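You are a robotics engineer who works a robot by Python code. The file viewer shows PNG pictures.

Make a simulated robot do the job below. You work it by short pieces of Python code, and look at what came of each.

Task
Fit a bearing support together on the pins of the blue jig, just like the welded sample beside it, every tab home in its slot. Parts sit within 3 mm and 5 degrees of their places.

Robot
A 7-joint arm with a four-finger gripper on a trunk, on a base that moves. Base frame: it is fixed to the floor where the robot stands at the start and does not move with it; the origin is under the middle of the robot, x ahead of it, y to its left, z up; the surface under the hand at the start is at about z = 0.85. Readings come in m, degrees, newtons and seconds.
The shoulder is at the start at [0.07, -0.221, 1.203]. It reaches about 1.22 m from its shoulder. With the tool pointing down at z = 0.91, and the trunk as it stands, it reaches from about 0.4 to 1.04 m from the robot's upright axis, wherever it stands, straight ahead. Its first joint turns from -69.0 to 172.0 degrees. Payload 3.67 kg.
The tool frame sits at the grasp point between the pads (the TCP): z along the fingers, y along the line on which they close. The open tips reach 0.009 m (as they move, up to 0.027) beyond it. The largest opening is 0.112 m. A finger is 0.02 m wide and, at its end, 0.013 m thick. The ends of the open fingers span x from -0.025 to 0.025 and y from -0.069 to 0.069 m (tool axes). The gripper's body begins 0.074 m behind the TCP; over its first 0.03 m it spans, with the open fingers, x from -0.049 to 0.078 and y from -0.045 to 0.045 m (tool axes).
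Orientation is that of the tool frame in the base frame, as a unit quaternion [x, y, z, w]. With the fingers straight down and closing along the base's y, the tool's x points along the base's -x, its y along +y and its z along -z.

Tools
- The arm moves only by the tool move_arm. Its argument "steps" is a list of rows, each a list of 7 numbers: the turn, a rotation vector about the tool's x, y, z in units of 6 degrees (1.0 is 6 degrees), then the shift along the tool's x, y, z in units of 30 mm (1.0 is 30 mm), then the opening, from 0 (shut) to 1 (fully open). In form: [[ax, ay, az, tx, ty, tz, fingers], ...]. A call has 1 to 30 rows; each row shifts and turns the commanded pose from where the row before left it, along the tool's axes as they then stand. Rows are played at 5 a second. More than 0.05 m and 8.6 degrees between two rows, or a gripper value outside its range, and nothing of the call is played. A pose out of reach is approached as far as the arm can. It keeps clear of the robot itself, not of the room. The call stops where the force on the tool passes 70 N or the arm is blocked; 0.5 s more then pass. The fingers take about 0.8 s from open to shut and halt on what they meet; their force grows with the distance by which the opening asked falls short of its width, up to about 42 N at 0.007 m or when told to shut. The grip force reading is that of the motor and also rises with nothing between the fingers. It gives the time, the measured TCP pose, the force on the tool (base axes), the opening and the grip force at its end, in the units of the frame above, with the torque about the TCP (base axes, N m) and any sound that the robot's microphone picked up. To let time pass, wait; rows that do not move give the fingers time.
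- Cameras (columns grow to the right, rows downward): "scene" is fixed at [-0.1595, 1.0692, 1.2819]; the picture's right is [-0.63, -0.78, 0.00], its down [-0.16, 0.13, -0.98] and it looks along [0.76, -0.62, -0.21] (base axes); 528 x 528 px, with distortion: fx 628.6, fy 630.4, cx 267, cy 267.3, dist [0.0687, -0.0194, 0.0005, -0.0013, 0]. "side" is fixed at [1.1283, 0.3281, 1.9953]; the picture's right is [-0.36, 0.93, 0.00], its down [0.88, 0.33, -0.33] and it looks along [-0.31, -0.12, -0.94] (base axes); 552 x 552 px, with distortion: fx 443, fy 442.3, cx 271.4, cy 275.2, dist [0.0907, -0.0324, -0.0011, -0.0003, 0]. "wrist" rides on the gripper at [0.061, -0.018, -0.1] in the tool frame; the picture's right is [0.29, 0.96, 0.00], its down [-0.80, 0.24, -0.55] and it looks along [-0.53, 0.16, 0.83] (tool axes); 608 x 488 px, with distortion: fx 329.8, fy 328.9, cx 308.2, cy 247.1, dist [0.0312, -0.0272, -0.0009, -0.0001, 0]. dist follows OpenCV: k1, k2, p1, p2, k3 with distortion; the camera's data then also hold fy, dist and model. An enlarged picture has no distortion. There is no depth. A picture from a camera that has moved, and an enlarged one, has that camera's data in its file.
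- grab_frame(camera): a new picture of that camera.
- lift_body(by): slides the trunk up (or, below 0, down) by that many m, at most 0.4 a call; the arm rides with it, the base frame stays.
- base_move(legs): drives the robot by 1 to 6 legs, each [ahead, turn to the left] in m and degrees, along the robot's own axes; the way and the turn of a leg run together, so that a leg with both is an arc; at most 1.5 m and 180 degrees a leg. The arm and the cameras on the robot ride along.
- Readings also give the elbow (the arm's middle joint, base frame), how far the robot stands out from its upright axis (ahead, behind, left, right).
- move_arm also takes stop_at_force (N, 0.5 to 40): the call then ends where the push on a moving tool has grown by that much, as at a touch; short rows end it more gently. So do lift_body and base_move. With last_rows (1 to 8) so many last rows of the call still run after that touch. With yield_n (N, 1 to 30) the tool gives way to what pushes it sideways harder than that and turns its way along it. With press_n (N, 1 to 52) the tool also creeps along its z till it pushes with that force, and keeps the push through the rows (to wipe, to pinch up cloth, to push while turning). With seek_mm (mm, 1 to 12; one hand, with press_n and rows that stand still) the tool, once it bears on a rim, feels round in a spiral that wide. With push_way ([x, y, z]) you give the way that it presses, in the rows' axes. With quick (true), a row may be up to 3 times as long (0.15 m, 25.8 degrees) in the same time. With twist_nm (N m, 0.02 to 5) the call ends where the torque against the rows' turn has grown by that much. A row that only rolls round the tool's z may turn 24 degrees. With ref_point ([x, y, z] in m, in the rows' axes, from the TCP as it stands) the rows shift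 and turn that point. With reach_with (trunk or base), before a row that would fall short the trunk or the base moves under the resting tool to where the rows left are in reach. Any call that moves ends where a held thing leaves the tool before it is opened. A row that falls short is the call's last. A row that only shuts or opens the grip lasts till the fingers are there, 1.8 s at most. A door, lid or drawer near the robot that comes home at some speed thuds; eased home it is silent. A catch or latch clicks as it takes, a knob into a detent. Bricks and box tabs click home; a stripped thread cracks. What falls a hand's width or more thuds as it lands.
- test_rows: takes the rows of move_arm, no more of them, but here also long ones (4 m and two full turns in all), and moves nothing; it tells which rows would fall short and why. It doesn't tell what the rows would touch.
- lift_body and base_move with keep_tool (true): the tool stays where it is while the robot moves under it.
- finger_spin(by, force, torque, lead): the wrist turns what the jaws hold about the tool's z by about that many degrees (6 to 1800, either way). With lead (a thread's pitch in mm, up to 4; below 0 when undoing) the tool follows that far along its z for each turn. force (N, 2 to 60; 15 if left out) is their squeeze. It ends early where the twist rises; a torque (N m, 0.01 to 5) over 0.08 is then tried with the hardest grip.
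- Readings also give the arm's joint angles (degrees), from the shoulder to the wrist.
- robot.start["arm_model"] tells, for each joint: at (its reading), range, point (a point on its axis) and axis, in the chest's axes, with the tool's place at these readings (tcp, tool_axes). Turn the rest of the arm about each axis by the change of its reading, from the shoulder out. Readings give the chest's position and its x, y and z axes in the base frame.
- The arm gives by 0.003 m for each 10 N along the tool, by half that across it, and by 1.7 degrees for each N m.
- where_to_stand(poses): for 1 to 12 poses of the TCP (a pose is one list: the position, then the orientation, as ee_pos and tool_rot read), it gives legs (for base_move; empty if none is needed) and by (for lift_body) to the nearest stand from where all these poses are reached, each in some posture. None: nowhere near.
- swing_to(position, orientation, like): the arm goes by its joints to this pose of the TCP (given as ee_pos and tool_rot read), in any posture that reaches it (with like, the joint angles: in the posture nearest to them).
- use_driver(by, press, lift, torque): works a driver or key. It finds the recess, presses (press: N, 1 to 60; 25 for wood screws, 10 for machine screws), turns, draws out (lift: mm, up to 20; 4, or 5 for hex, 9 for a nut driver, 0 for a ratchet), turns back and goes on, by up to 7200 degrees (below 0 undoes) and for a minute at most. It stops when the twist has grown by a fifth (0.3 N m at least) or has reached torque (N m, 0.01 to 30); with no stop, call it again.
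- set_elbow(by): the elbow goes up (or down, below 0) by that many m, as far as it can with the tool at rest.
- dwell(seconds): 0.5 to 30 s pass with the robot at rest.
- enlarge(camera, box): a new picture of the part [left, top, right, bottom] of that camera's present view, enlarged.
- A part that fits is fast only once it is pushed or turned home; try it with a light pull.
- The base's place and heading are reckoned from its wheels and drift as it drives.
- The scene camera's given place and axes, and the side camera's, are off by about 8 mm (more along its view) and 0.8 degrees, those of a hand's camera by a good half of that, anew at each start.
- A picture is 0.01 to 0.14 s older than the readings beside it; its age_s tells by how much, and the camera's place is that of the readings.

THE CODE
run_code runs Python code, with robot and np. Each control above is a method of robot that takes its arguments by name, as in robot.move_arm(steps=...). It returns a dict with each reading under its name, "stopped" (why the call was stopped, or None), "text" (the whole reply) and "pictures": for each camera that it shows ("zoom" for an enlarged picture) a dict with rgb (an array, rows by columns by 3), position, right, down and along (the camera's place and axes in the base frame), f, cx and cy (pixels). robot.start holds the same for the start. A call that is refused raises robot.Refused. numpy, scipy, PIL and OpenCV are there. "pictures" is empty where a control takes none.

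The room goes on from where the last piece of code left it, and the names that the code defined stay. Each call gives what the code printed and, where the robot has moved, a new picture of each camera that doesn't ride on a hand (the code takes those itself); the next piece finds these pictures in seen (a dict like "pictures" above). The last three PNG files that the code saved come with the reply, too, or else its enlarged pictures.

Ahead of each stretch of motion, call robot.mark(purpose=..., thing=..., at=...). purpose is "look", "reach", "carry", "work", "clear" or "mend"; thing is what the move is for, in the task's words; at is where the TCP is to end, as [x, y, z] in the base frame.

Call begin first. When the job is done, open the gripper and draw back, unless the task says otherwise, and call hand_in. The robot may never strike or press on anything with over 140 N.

Request:
begin()

```text
The code runs in /workdir/runs/start0.
time: 0.0
ee_pos: [0.6326, 0.0616, 1.1382]
tool_rot: [0.0, 1.0, 0.0, 0.0]
contact_force: [-0.6, -0.3, -0.4]
wrist_torque: [0.01, 0.06, 0.01]
finger_gap: 0.112
grasp_force: 0.0
joint angles: [155.1, -6.4, 28.3, 107.8, -8.6, -47.6, 34.1]
elbow: [0.3186, -0.1506, 1.6574]
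trunk travel left (down, up): [-0.651, 0.189]
robot x, y, heading: [0.0006, 0.0029, 0.1]
stands out: [0.703, 0.28, 0.3, 0.3]
chest position: [-0.0003, -0.001, 1.2034]
chest axes: [[1.0, 0.0, -0.0002], [0.0, 1.0, 0.0001], [0.0002, -0.0001, 1.0]]
at 0 s; pictures: scene, side
```

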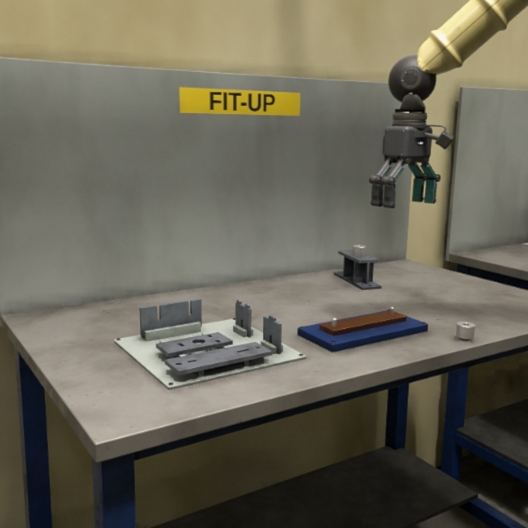

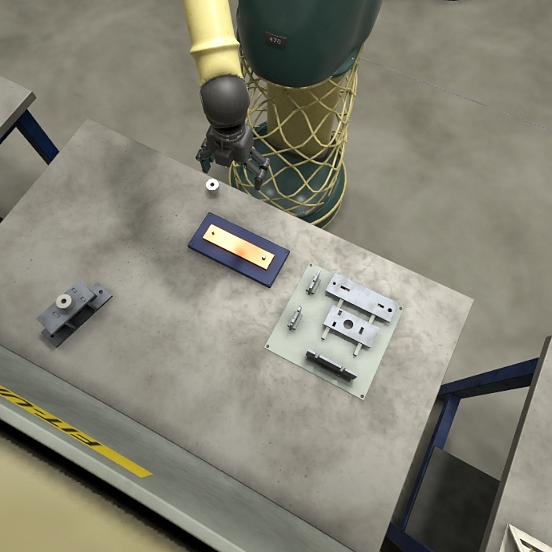

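```python
print(robot.start.keys())
print(robot.start['arm_model'])
from PIL import Image
def sv(p,name):
    Image.fromarray(np.asarray(p['rgb']).astype(np.uint8)).save(name)
Z={}
def zoom(cam,box,name):
    r=robot.enlarge(camera=cam,box=box)
    p=r['pictures']['zoom']; Z[name]=p; sv(p,name+'.png')
    print(name,{k:(v if k!='rgb' else v.shape) for k,v in p.items()})
    return p
zoom('side',[260,255,410,405],'s_tray')
zoom('side',[30,268,122,360],'s_sample')
zoom('side',[180,170,300,290],'s_jig')
```

```text
dict_keys(['stopped', 'text', 'time', 'ee_pos', 'tool_rot', 'contact_force', 'wrist_torque', 'finger_gap', 'grasp_force', 'joint angles', 'elbow', 'trunk travel left (down, up)', 'robot x, y, heading', 'stands out', 'chest position', 'chest axes', 'pictures', 'arm_model'])
{'at': [155.11, -6.35, 28.28, 107.85, -8.64, -47.59, 34.1], 'range': [[-66.0, 170.0], [-23.0, 147.0], [-147.0, 147.0], [2.0, 144.0], [-164.0, 164.0], [-115.0, 115.0], [-172.0, 172.0]], 'point': [[0.0698, -0.136, 0.0001], [0.0698, -0.2213, 0.0001], [0.135, -0.204, 0.1408], [0.3156, -0.1465, 0.4537], [0.4328, -0.0738, 0.3768], [0.6323, 0.0614, 0.1567], [0.6323, 0.0614, 0.1017]], 'axis': [[0.0, -1.0, 0.0001], [0.9072, -0.0001, -0.4207], [0.4181, 0.1107, 0.9016], [-0.4708, 0.8753, 0.1108], [0.6113, 0.4142, -0.6743], [0.561, -0.8278, 0.0001], [0.0002, 0.0, -1.0]], 'slides': [False, False, False, False, False, False, False], 'tcp': [0.6324, 0.0614, -0.0648], 'tool_axes': [[-1.0, -0.0005, -0.0002], [-0.0005, 1.0, 0.0], [0.0002, 0.0, -1.0]]}
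s_tray {'position': array([1.1283, 0.3281, 1.9953]), 'right': array([-0.3551,  0.9348,  0.    ]), 'down': array([ 0.8813,  0.3348, -0.3336]), 'along': array([-0.3119, -0.1185, -0.9427]), 'f': 1637.3, 'cx': 43.0, 'cy': 74.6, 'age_s': 0.033, 'rgb': (552, 552, 3)}
s_sample {'position': array([1.1283, 0.3281, 1.9953]), 'right': array([-0.3551,  0.9348,  0.    ]), 'down': array([ 0.8813,  0.3348, -0.3336]), 'along': array([-0.3119, -0.1185, -0.9427]), 'f': 2686.4, 'cx': 1438.6, 'cy': 42.8, 'age_s': 0.033, 'rgb': (552, 552, 3)}
s_jig {'position': array([1.1283, 0.3281, 1.9953]), 'right': array([-0.3551,  0.9348,  0.    ]), 'down': array([ 0.8813,  0.3348, -0.3336]), 'along': array([-0.3119, -0.1185, -0.9427]), 'f': 2044.7, 'cx': 420.1, 'cy': 483.4, 'age_s': 0.033, 'rgb': (552, 552, 3)}
at 0 s; pictures: s_tray.png, s_sample.png, s_jig.png
```

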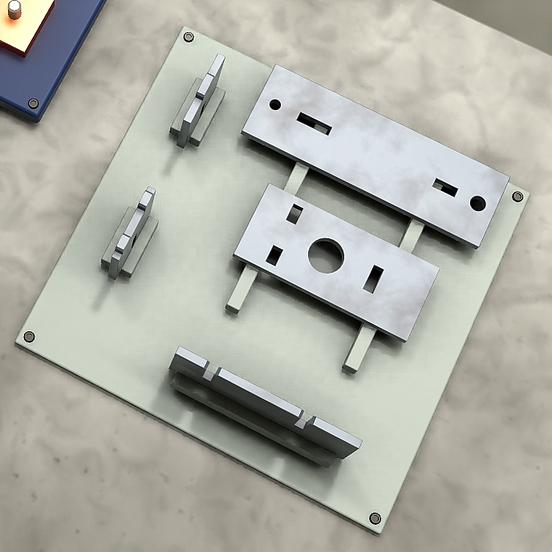

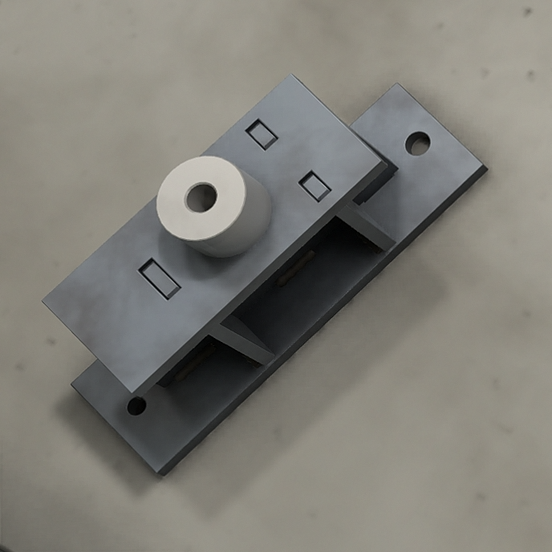

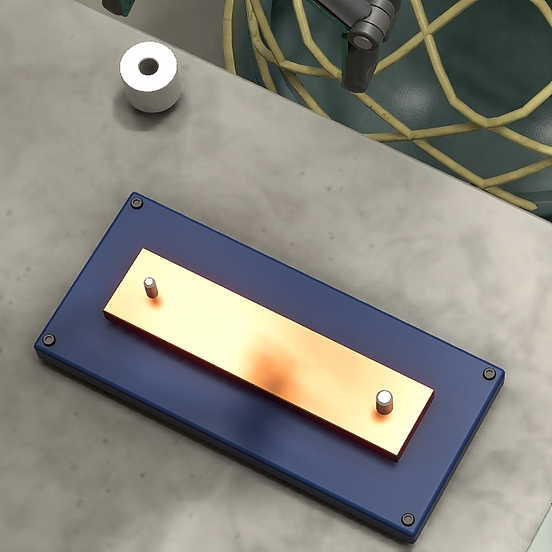

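```python
zoom('scene',[125,270,245,390],'c_tray')
zoom('scene',[325,230,395,300],'c_sample')
zoom('scene',[215,285,295,365],'c_ribs')
```

```text
c_tray {'position': array([-0.1595,  1.0692,  1.2819]), 'right': array([-0.6304, -0.7763,  0.    ]), 'down': array([-0.1639,  0.1331, -0.9775]), 'along': array([ 0.7588, -0.6162, -0.2111]), 'f': 2778.4, 'cx': 624.8, 'cy': -11.5, 'age_s': 0.038, 'rgb': (528, 528, 3)}
c_sample {'position': array([-0.1595,  1.0692,  1.2819]), 'right': array([-0.6304, -0.7763,  0.    ]), 'down': array([-0.1639,  0.1331, -0.9775]), 'along': array([ 0.7588, -0.6162, -0.2111]), 'f': 4754.7, 'cx': -438.4, 'cy': 281.3, 'age_s': 0.038, 'rgb': (528, 528, 3)}
c_ribs {'position': array([-0.1595,  1.0692,  1.2819]), 'right': array([-0.6304, -0.7763,  0.    ]), 'down': array([-0.1639,  0.1331, -0.9775]), 'along': array([ 0.7588, -0.6162, -0.2111]), 'f': 4150.8, 'cx': 343.2, 'cy': -115.4, 'age_s': 0.038, 'rgb': (528, 528, 3)}
at 0 s; pictures: c_tray.png, c_sample.png, c_ribs.png
```

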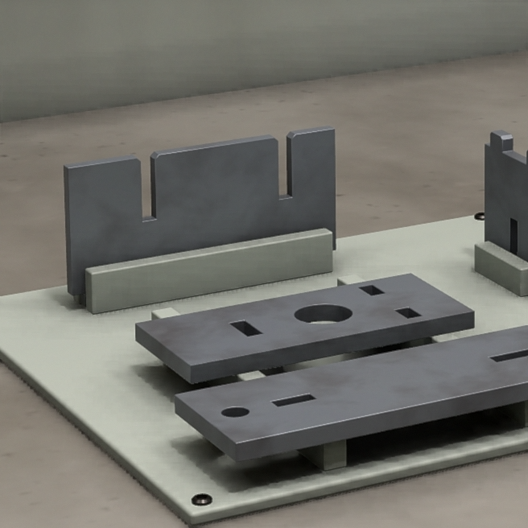

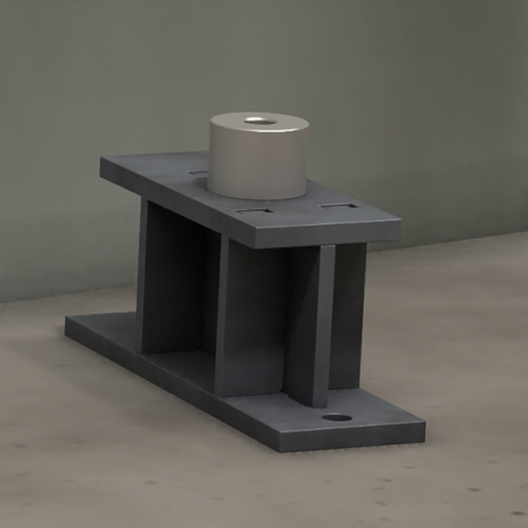

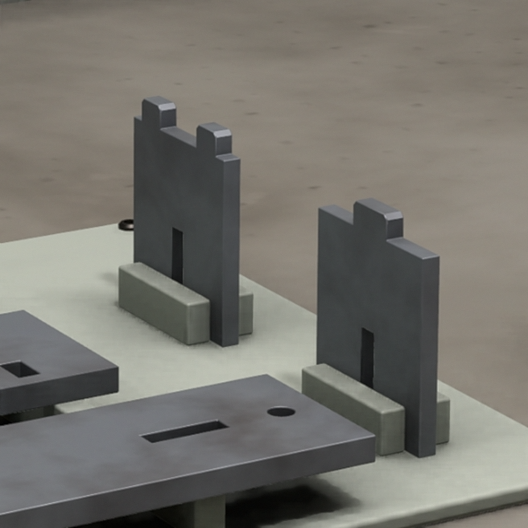

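```python
zoom('scene',[295,260,435,400],'c_jig')
zoom('scene',[435,300,495,360],'c_bush')
def grab(name,cam='wrist'):
    r=robot.grab_frame(camera=cam); p=r['pictures'][cam]; Z[name]=p; sv(p,name+'.png'); return p
p=grab('w0'); print({k:(v if k!='rgb' else v.shape) for k,v in p.items()})
```

```text
c_jig {'position': array([-0.1595,  1.0692,  1.2819]), 'right': array([-0.6304, -0.7763,  0.    ]), 'down': array([-0.1639,  0.1331, -0.9775]), 'along': array([ 0.7588, -0.6162, -0.2111]), 'f': 2381.5, 'cx': -106.1, 'cy': 27.8, 'age_s': 0.038, 'rgb': (528, 528, 3)}
c_bush {'position': array([-0.1595,  1.0692,  1.2819]), 'right': array([-0.6304, -0.7763,  0.    ]), 'down': array([-0.1639,  0.1331, -0.9775]), 'along': array([ 0.7588, -0.6162, -0.2111]), 'f': 5571.8, 'cx': -1479.8, 'cy': -286.6, 'age_s': 0.038, 'rgb': (528, 528, 3)}
{'position': array([0.5714, 0.0442, 1.2389]), 'right': array([-2.895e-01,  9.572e-01,  2.000e-04]), 'down': array([0.7977, 0.2412, 0.5527]), 'along': array([ 0.5291,  0.1601, -0.8333]), 'f': 329.8, 'cx': 308.2, 'cy': 247.1, 'fy': 328.9, 'dist': array([ 0.0312, -0.0272, -0.0009, -0.0001,  0.    ]), 'model': 'radial', 'age_s': 0.031, 'rgb': (488, 608, 3)}
at 0 s; pictures: c_jig.png, c_bush.png, w0.png
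```

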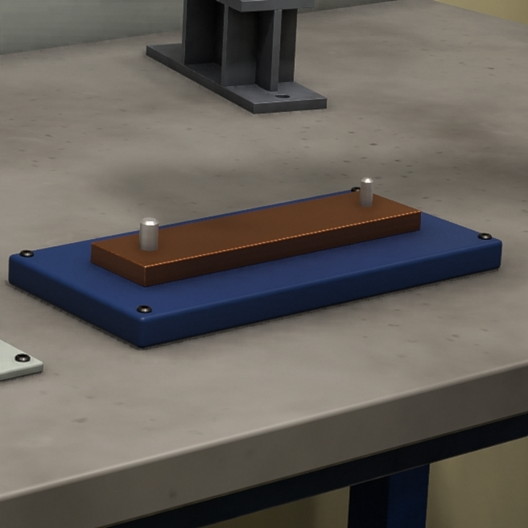

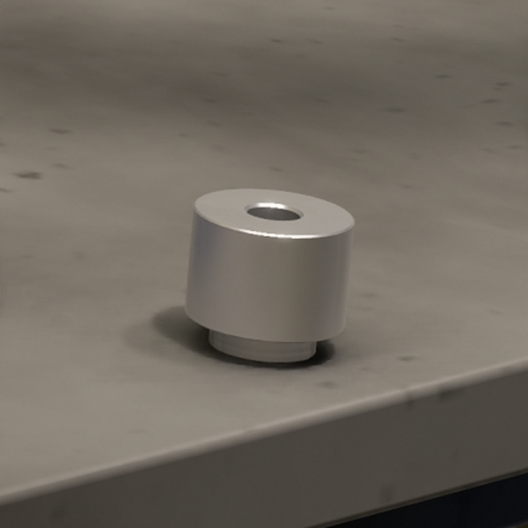

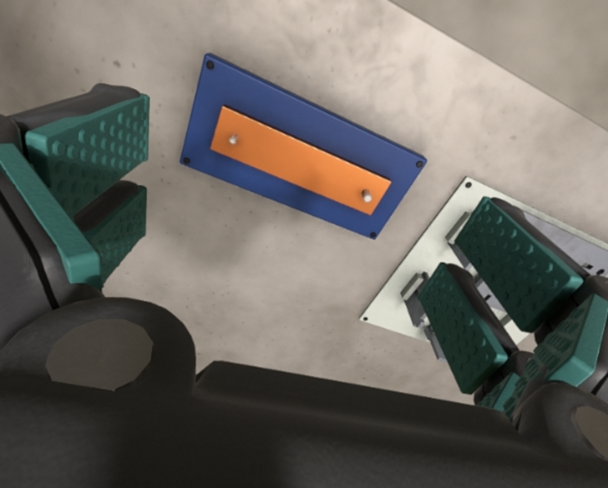

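```python
import io,contextlib
def zq(cam,box,name,scale=1):
    r=robot.enlarge(camera=cam,box=box)
    p=r['pictures']['zoom']; Z[name]=p
    im=Image.fromarray(np.asarray(p['rgb']).astype(np.uint8))
    if scale!=1: im=im.resize((int(im.width*scale),int(im.height*scale)),Image.BICUBIC)
    im.save(name+'.png'); return p
zq('side',[298,335,364,401],'s_web',2)
zq('scene',[132,285,208,361],'c_web',2)
p=Z['s_sample']; a=np.asarray(p['rgb']).astype(float)/255
Image.fromarray((a**0.55*255).astype(np.uint8)).resize((1104,1104),Image.BICUBIC).save('s_sample_g.png')
```

```text
at 0 s; pictures: s_web.png, c_web.png, s_sample_g.png
```

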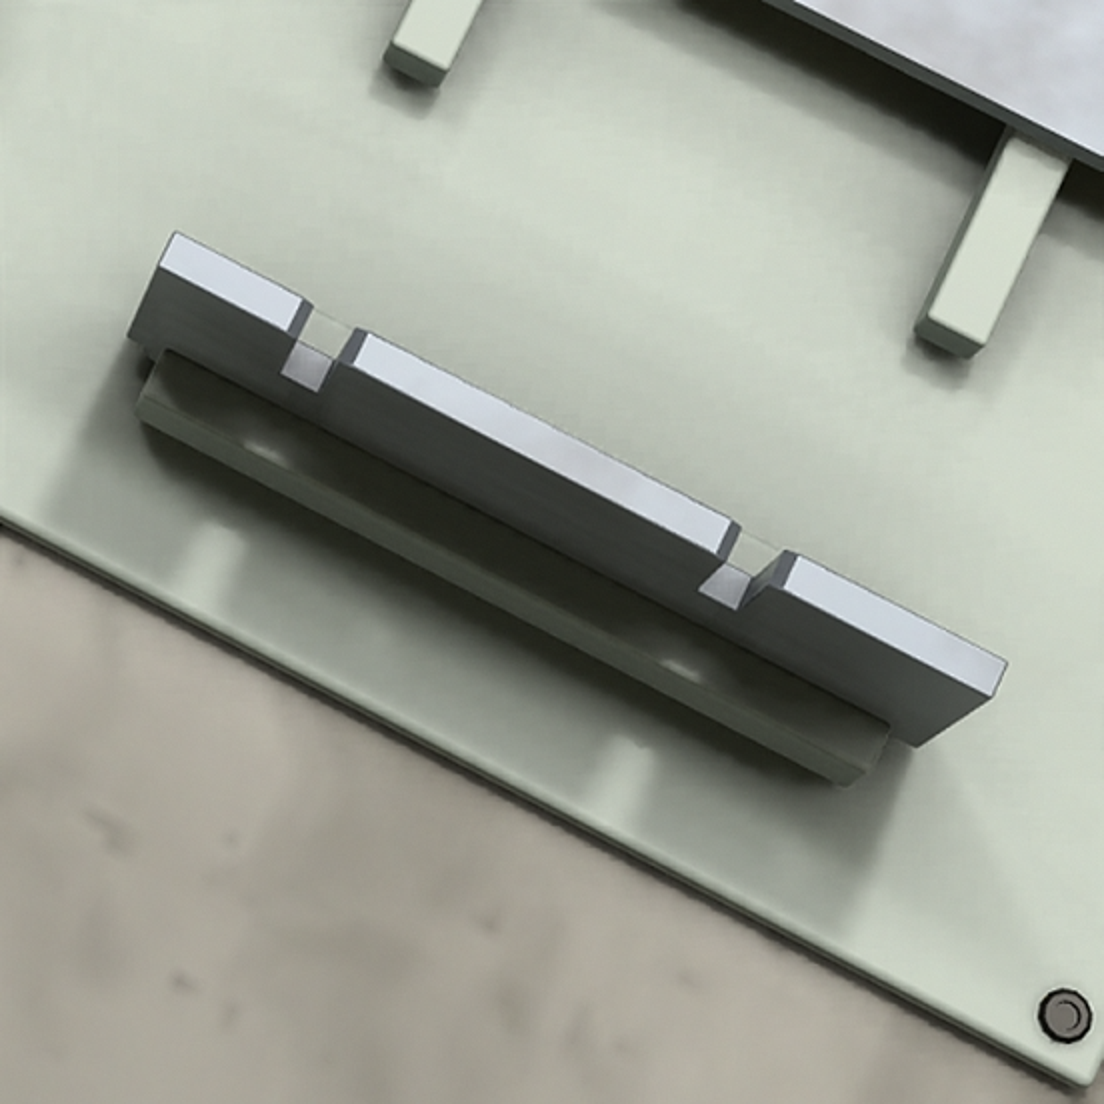

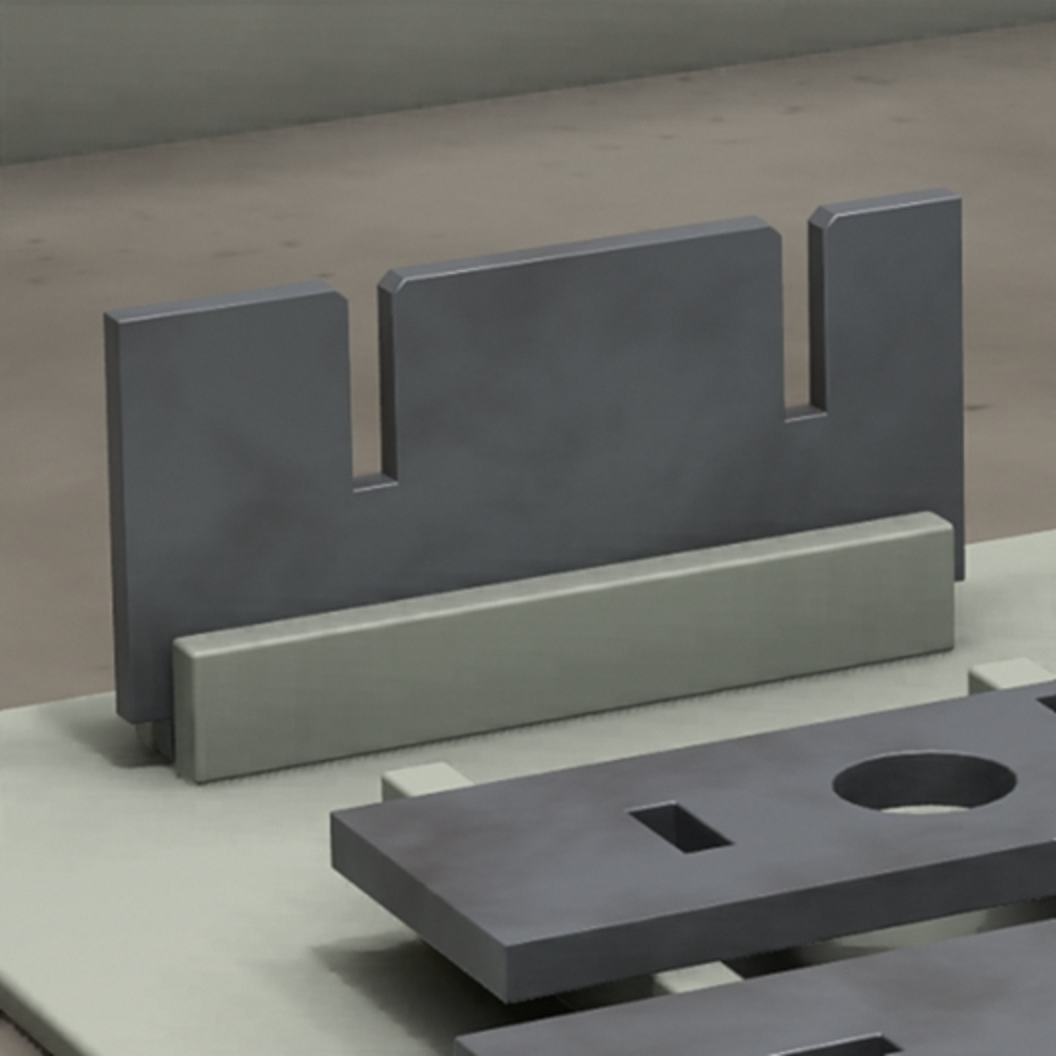

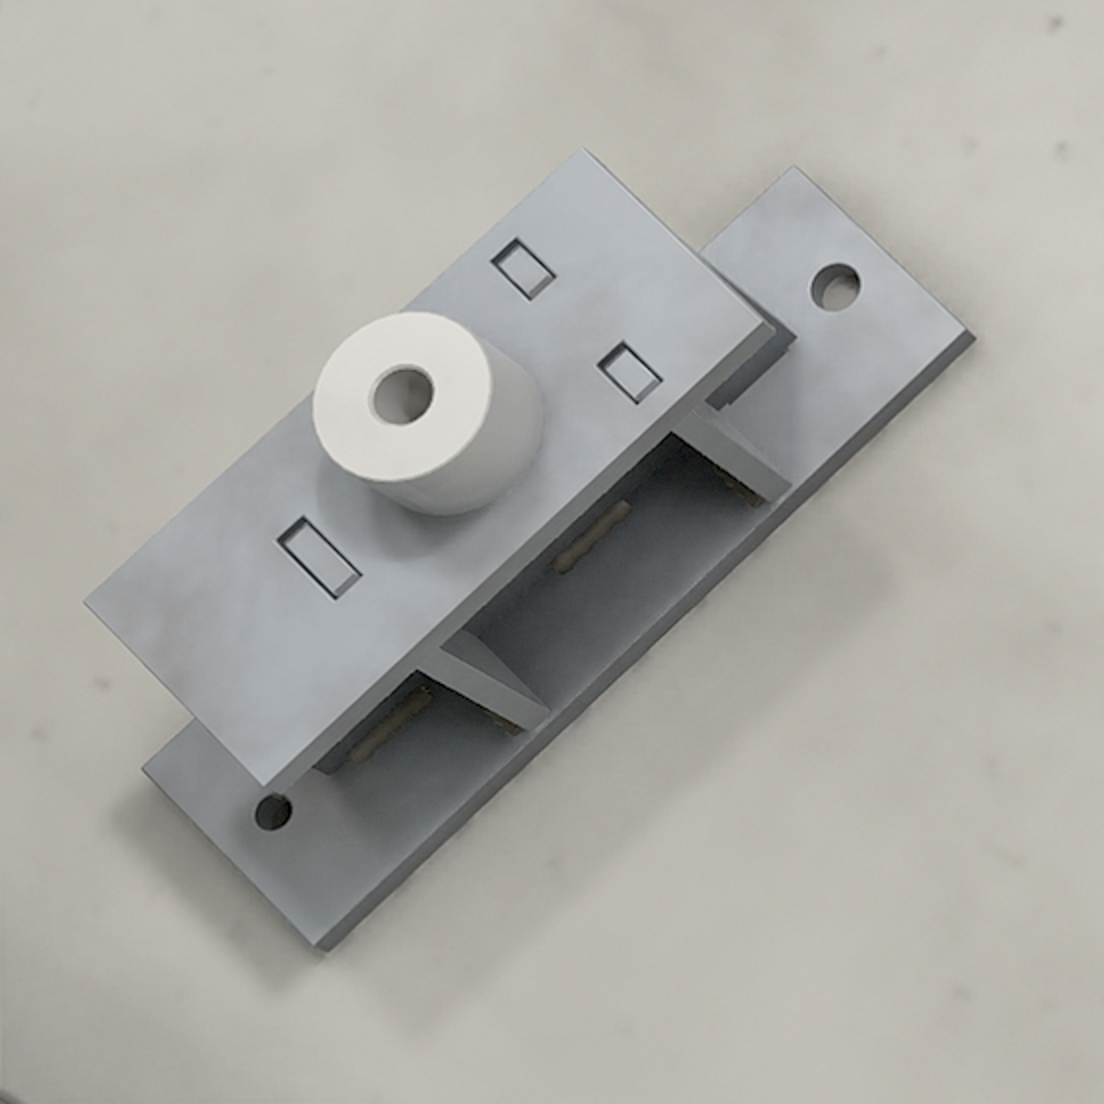

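```python
zq('side',[316,268,400,352],'s_plates',2)
zq('scene',[152,298,277,423],'c_plates',2)
zq('wrist',[170,40,440,257],'w0_jig',2)
print({k:(v if k!='rgb' else v.shape) for k,v in Z['w0_jig'].items()})
```

```text
{'position': array([0.5714, 0.0442, 1.2389]), 'right': array([-2.895e-01,  9.572e-01,  2.000e-04]), 'down': array([0.7977, 0.2412, 0.5527]), 'along': array([ 0.5291,  0.1601, -0.8333]), 'f': 744.2, 'cx': 310.9, 'cy': 464.0, 'age_s': 0.031, 'rgb': (486, 608, 3)}
at 0 s; pictures: s_plates.png, c_plates.png, w0_jig.png
```

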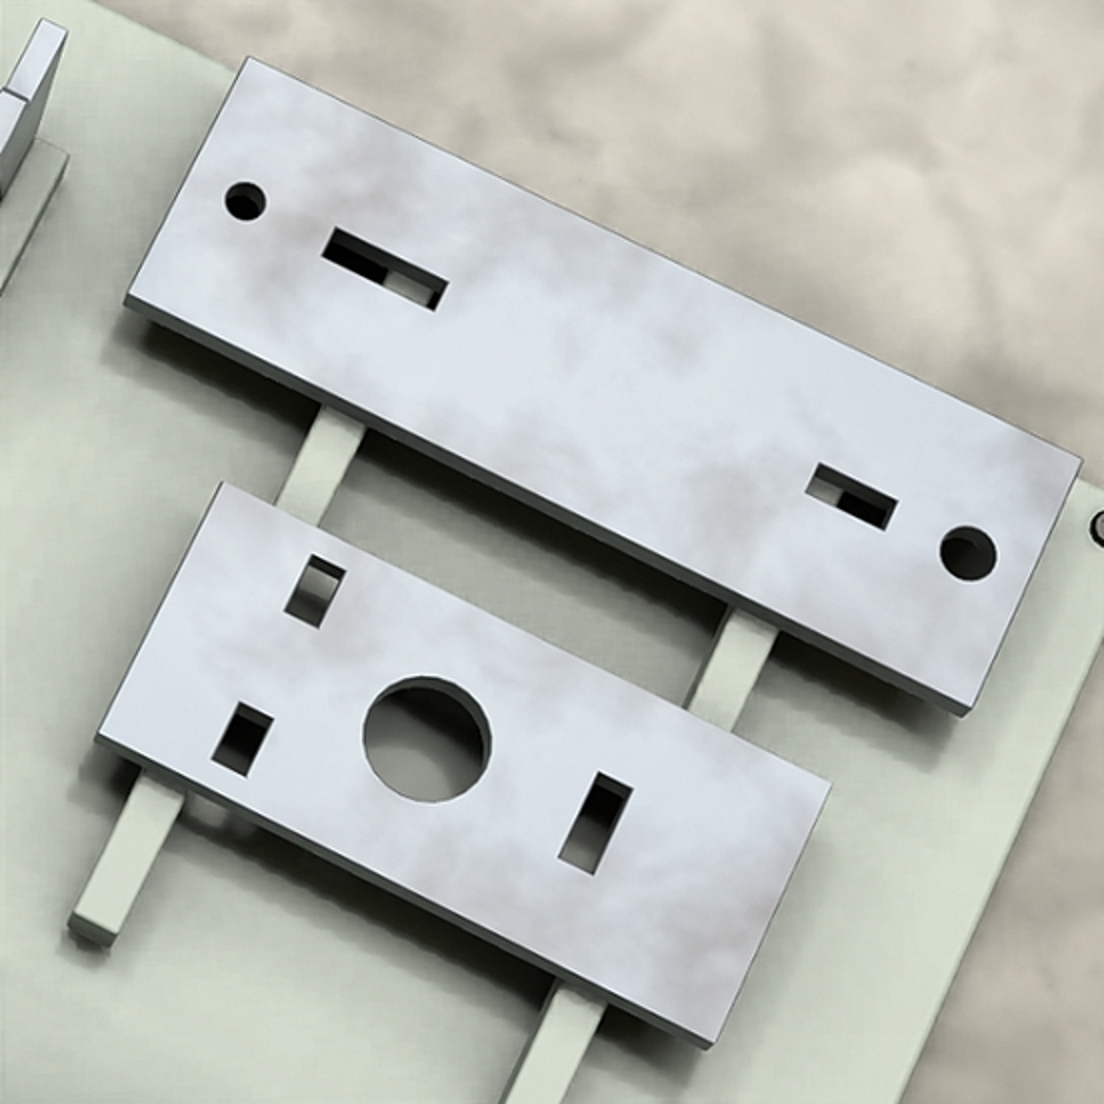

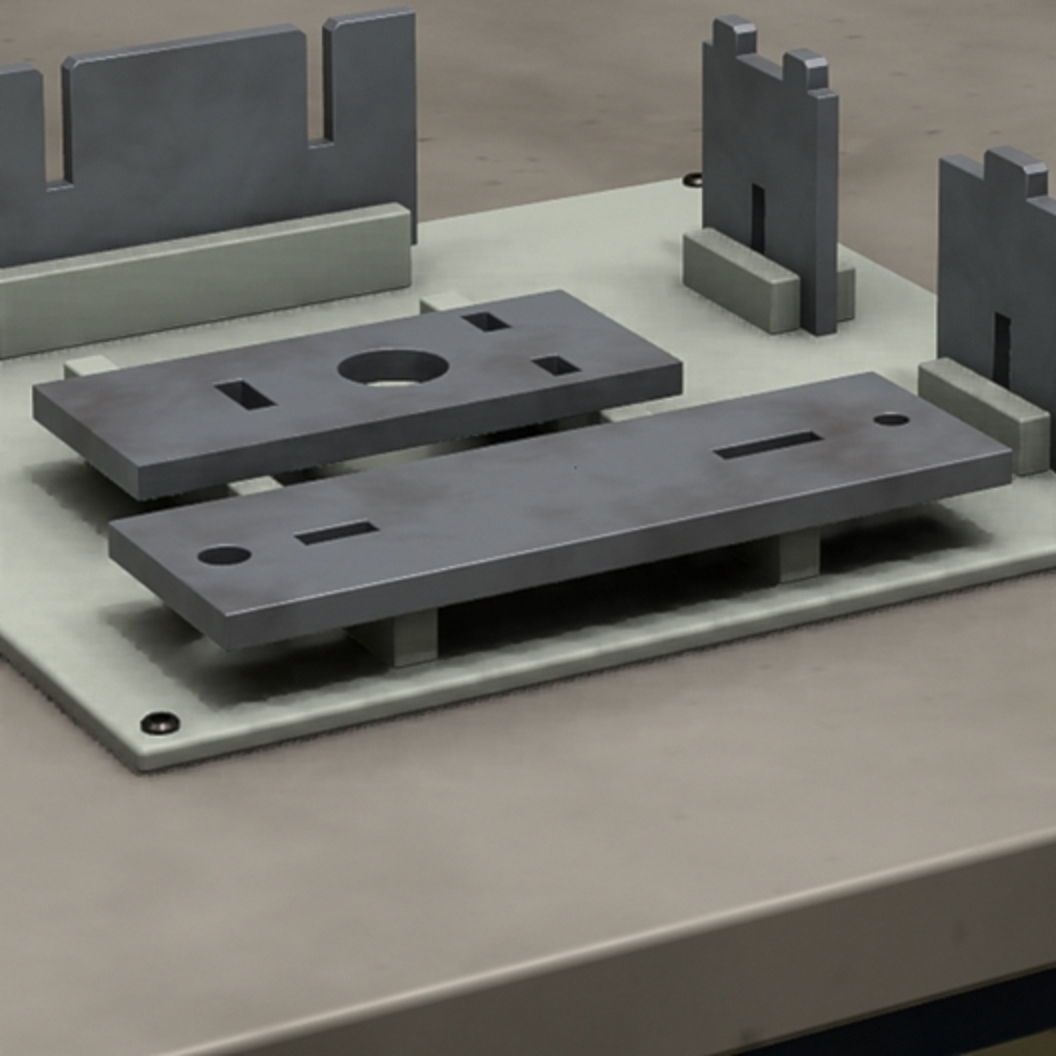

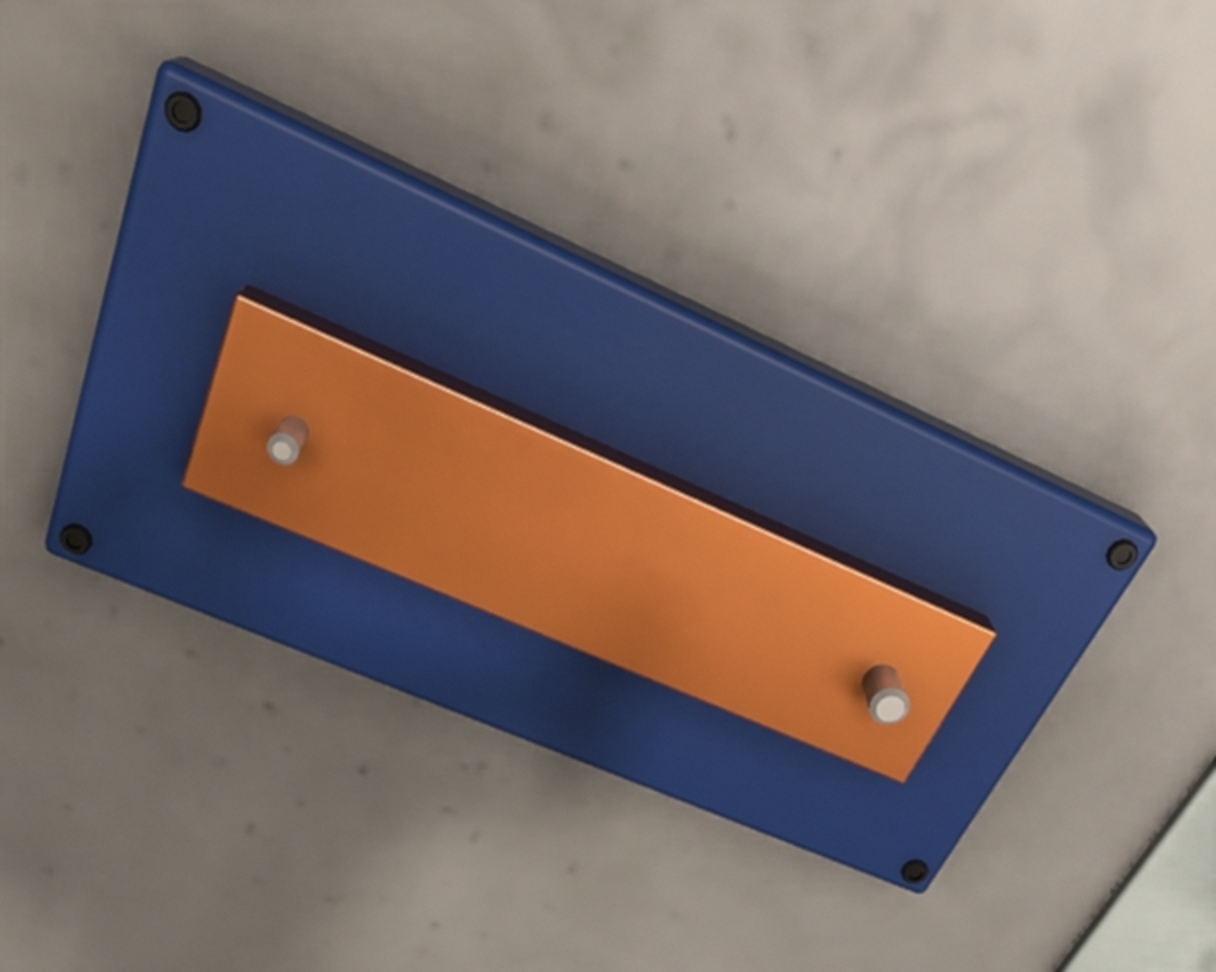

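```python
zq('side',[184,196,294,306],'s_jig2',2)
zq('scene',[295,260,435,400],'c_jig',2)
zq('side',[268,262,338,332],'s_ribs',2)
```

```text
at 0 s; pictures: s_jig2.png, c_jig.png, s_ribs.png
```

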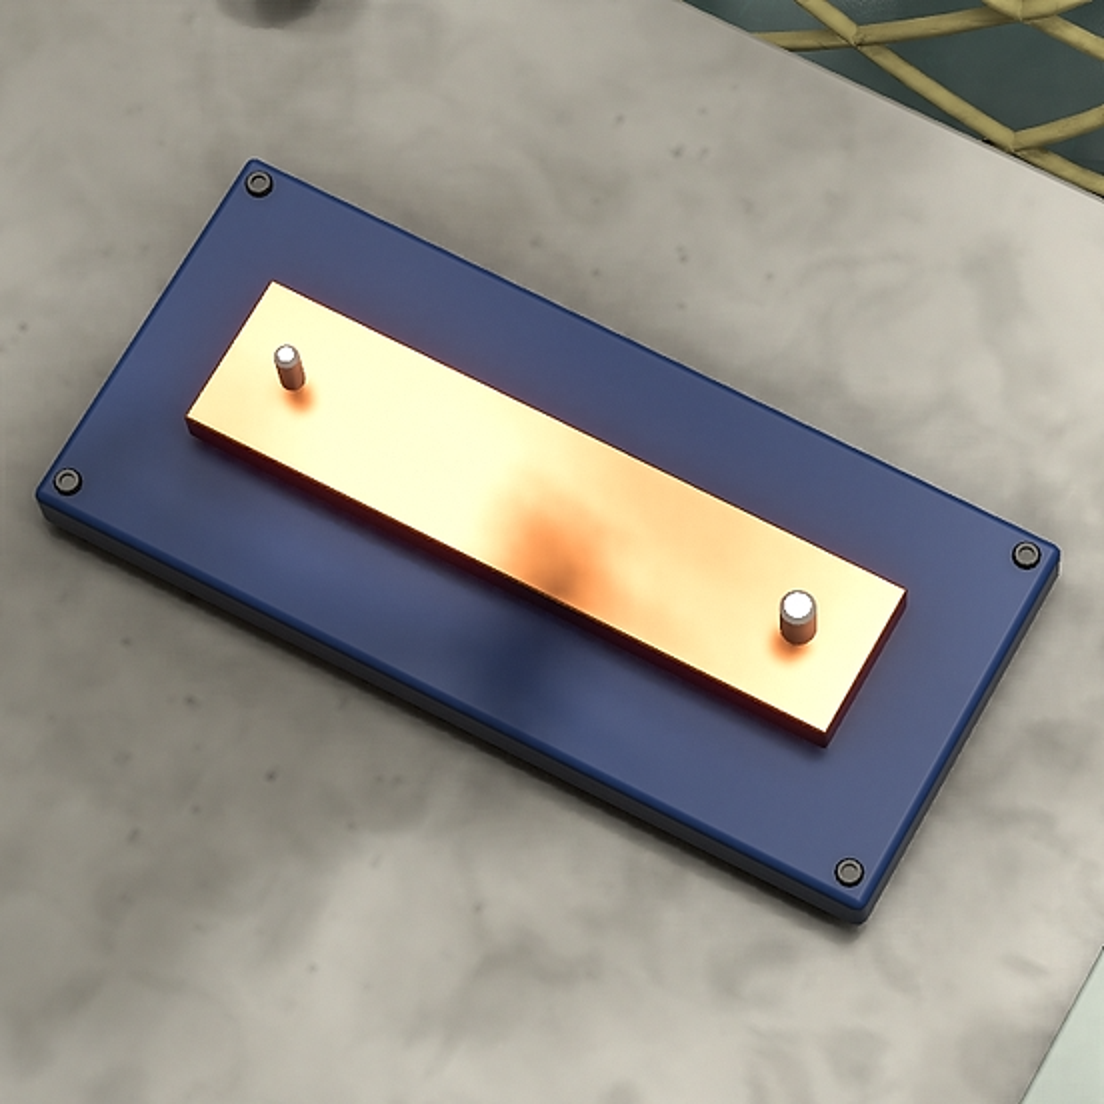

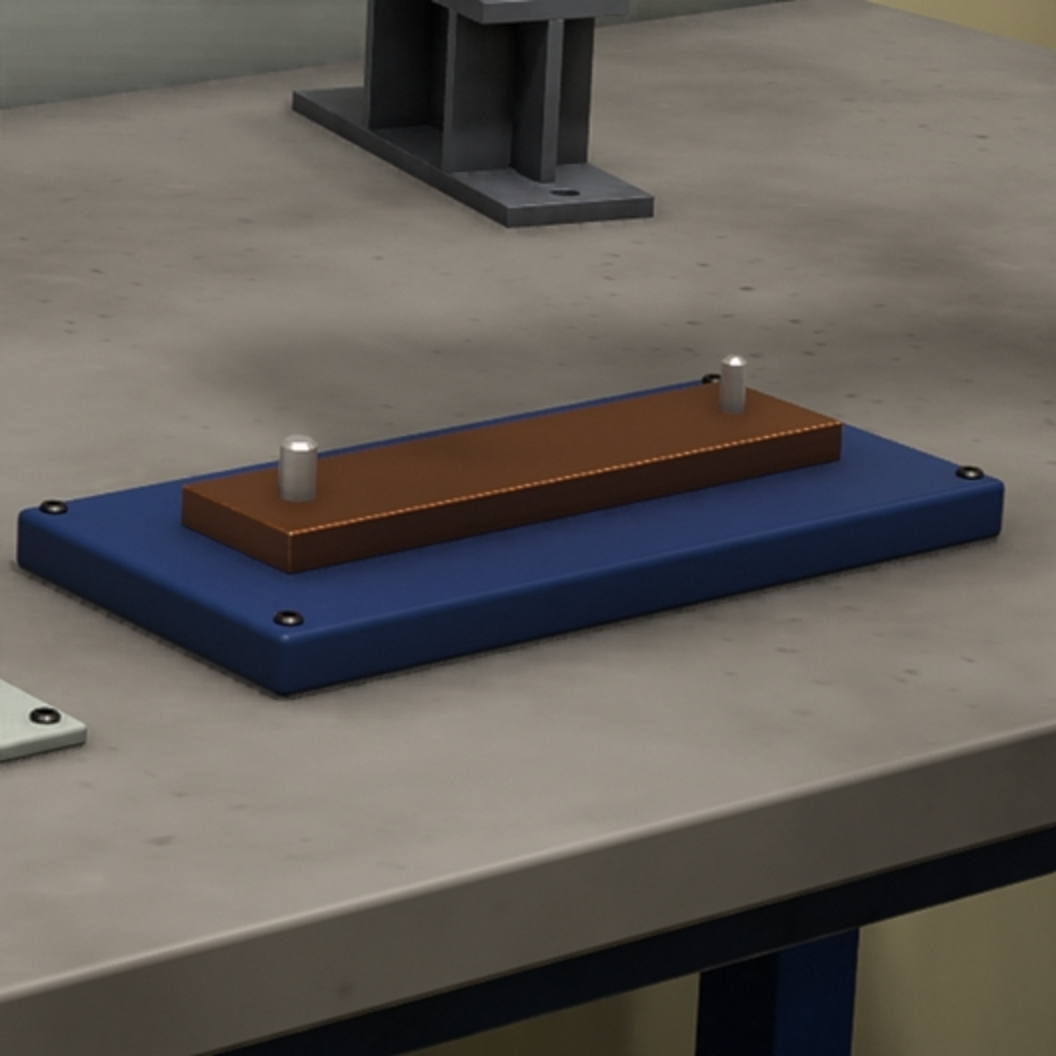

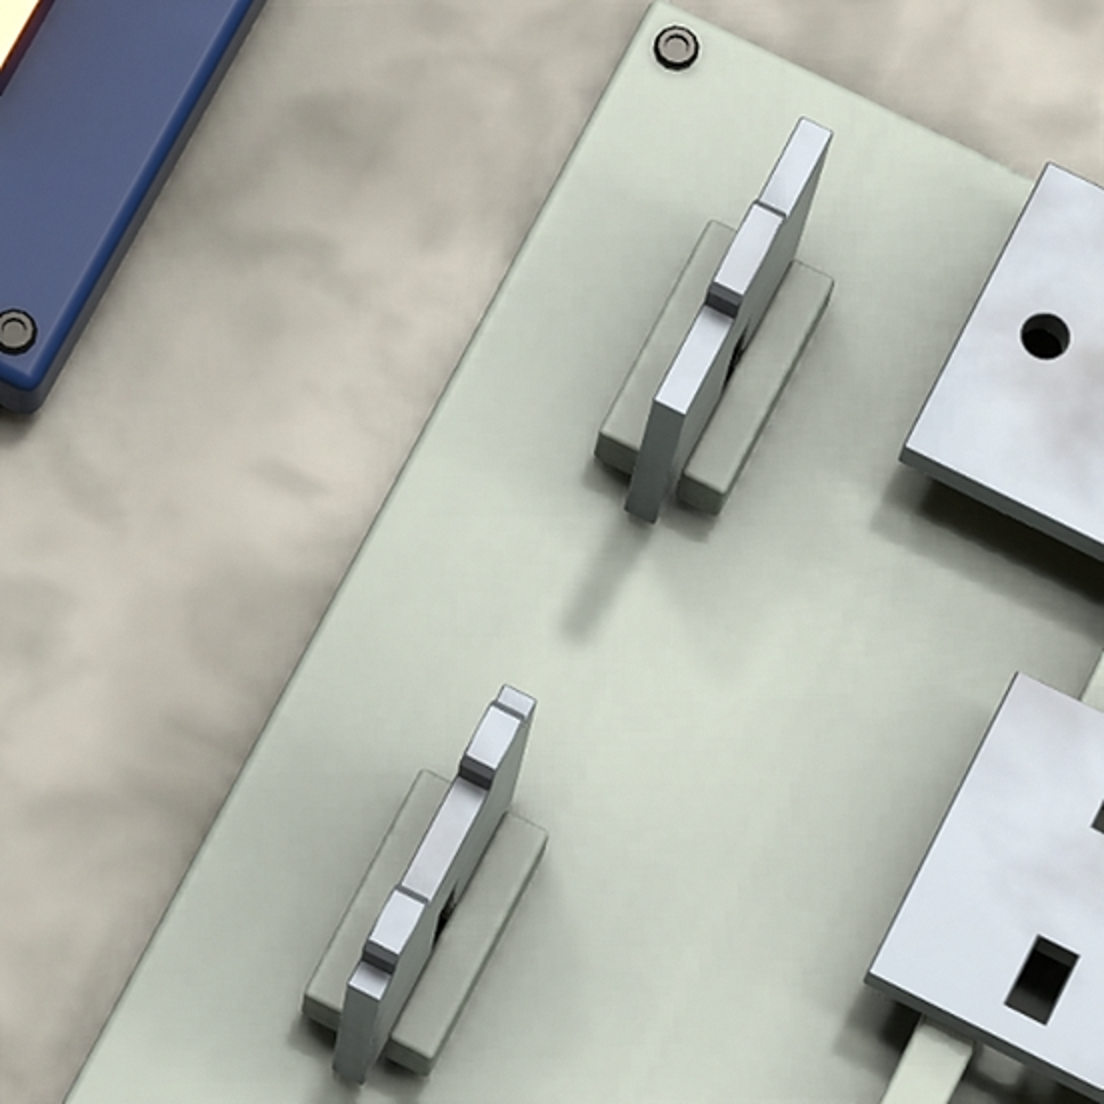

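```python
zq('scene',[215,285,295,365],'c_ribs',2)
zq('scene',[355,105,465,215],'c_grip',2)
zq('scene',[325,230,395,300],'c_sample',2)
```

```text
at 0 s; pictures: c_ribs.png, c_grip.png, c_sample.png
```

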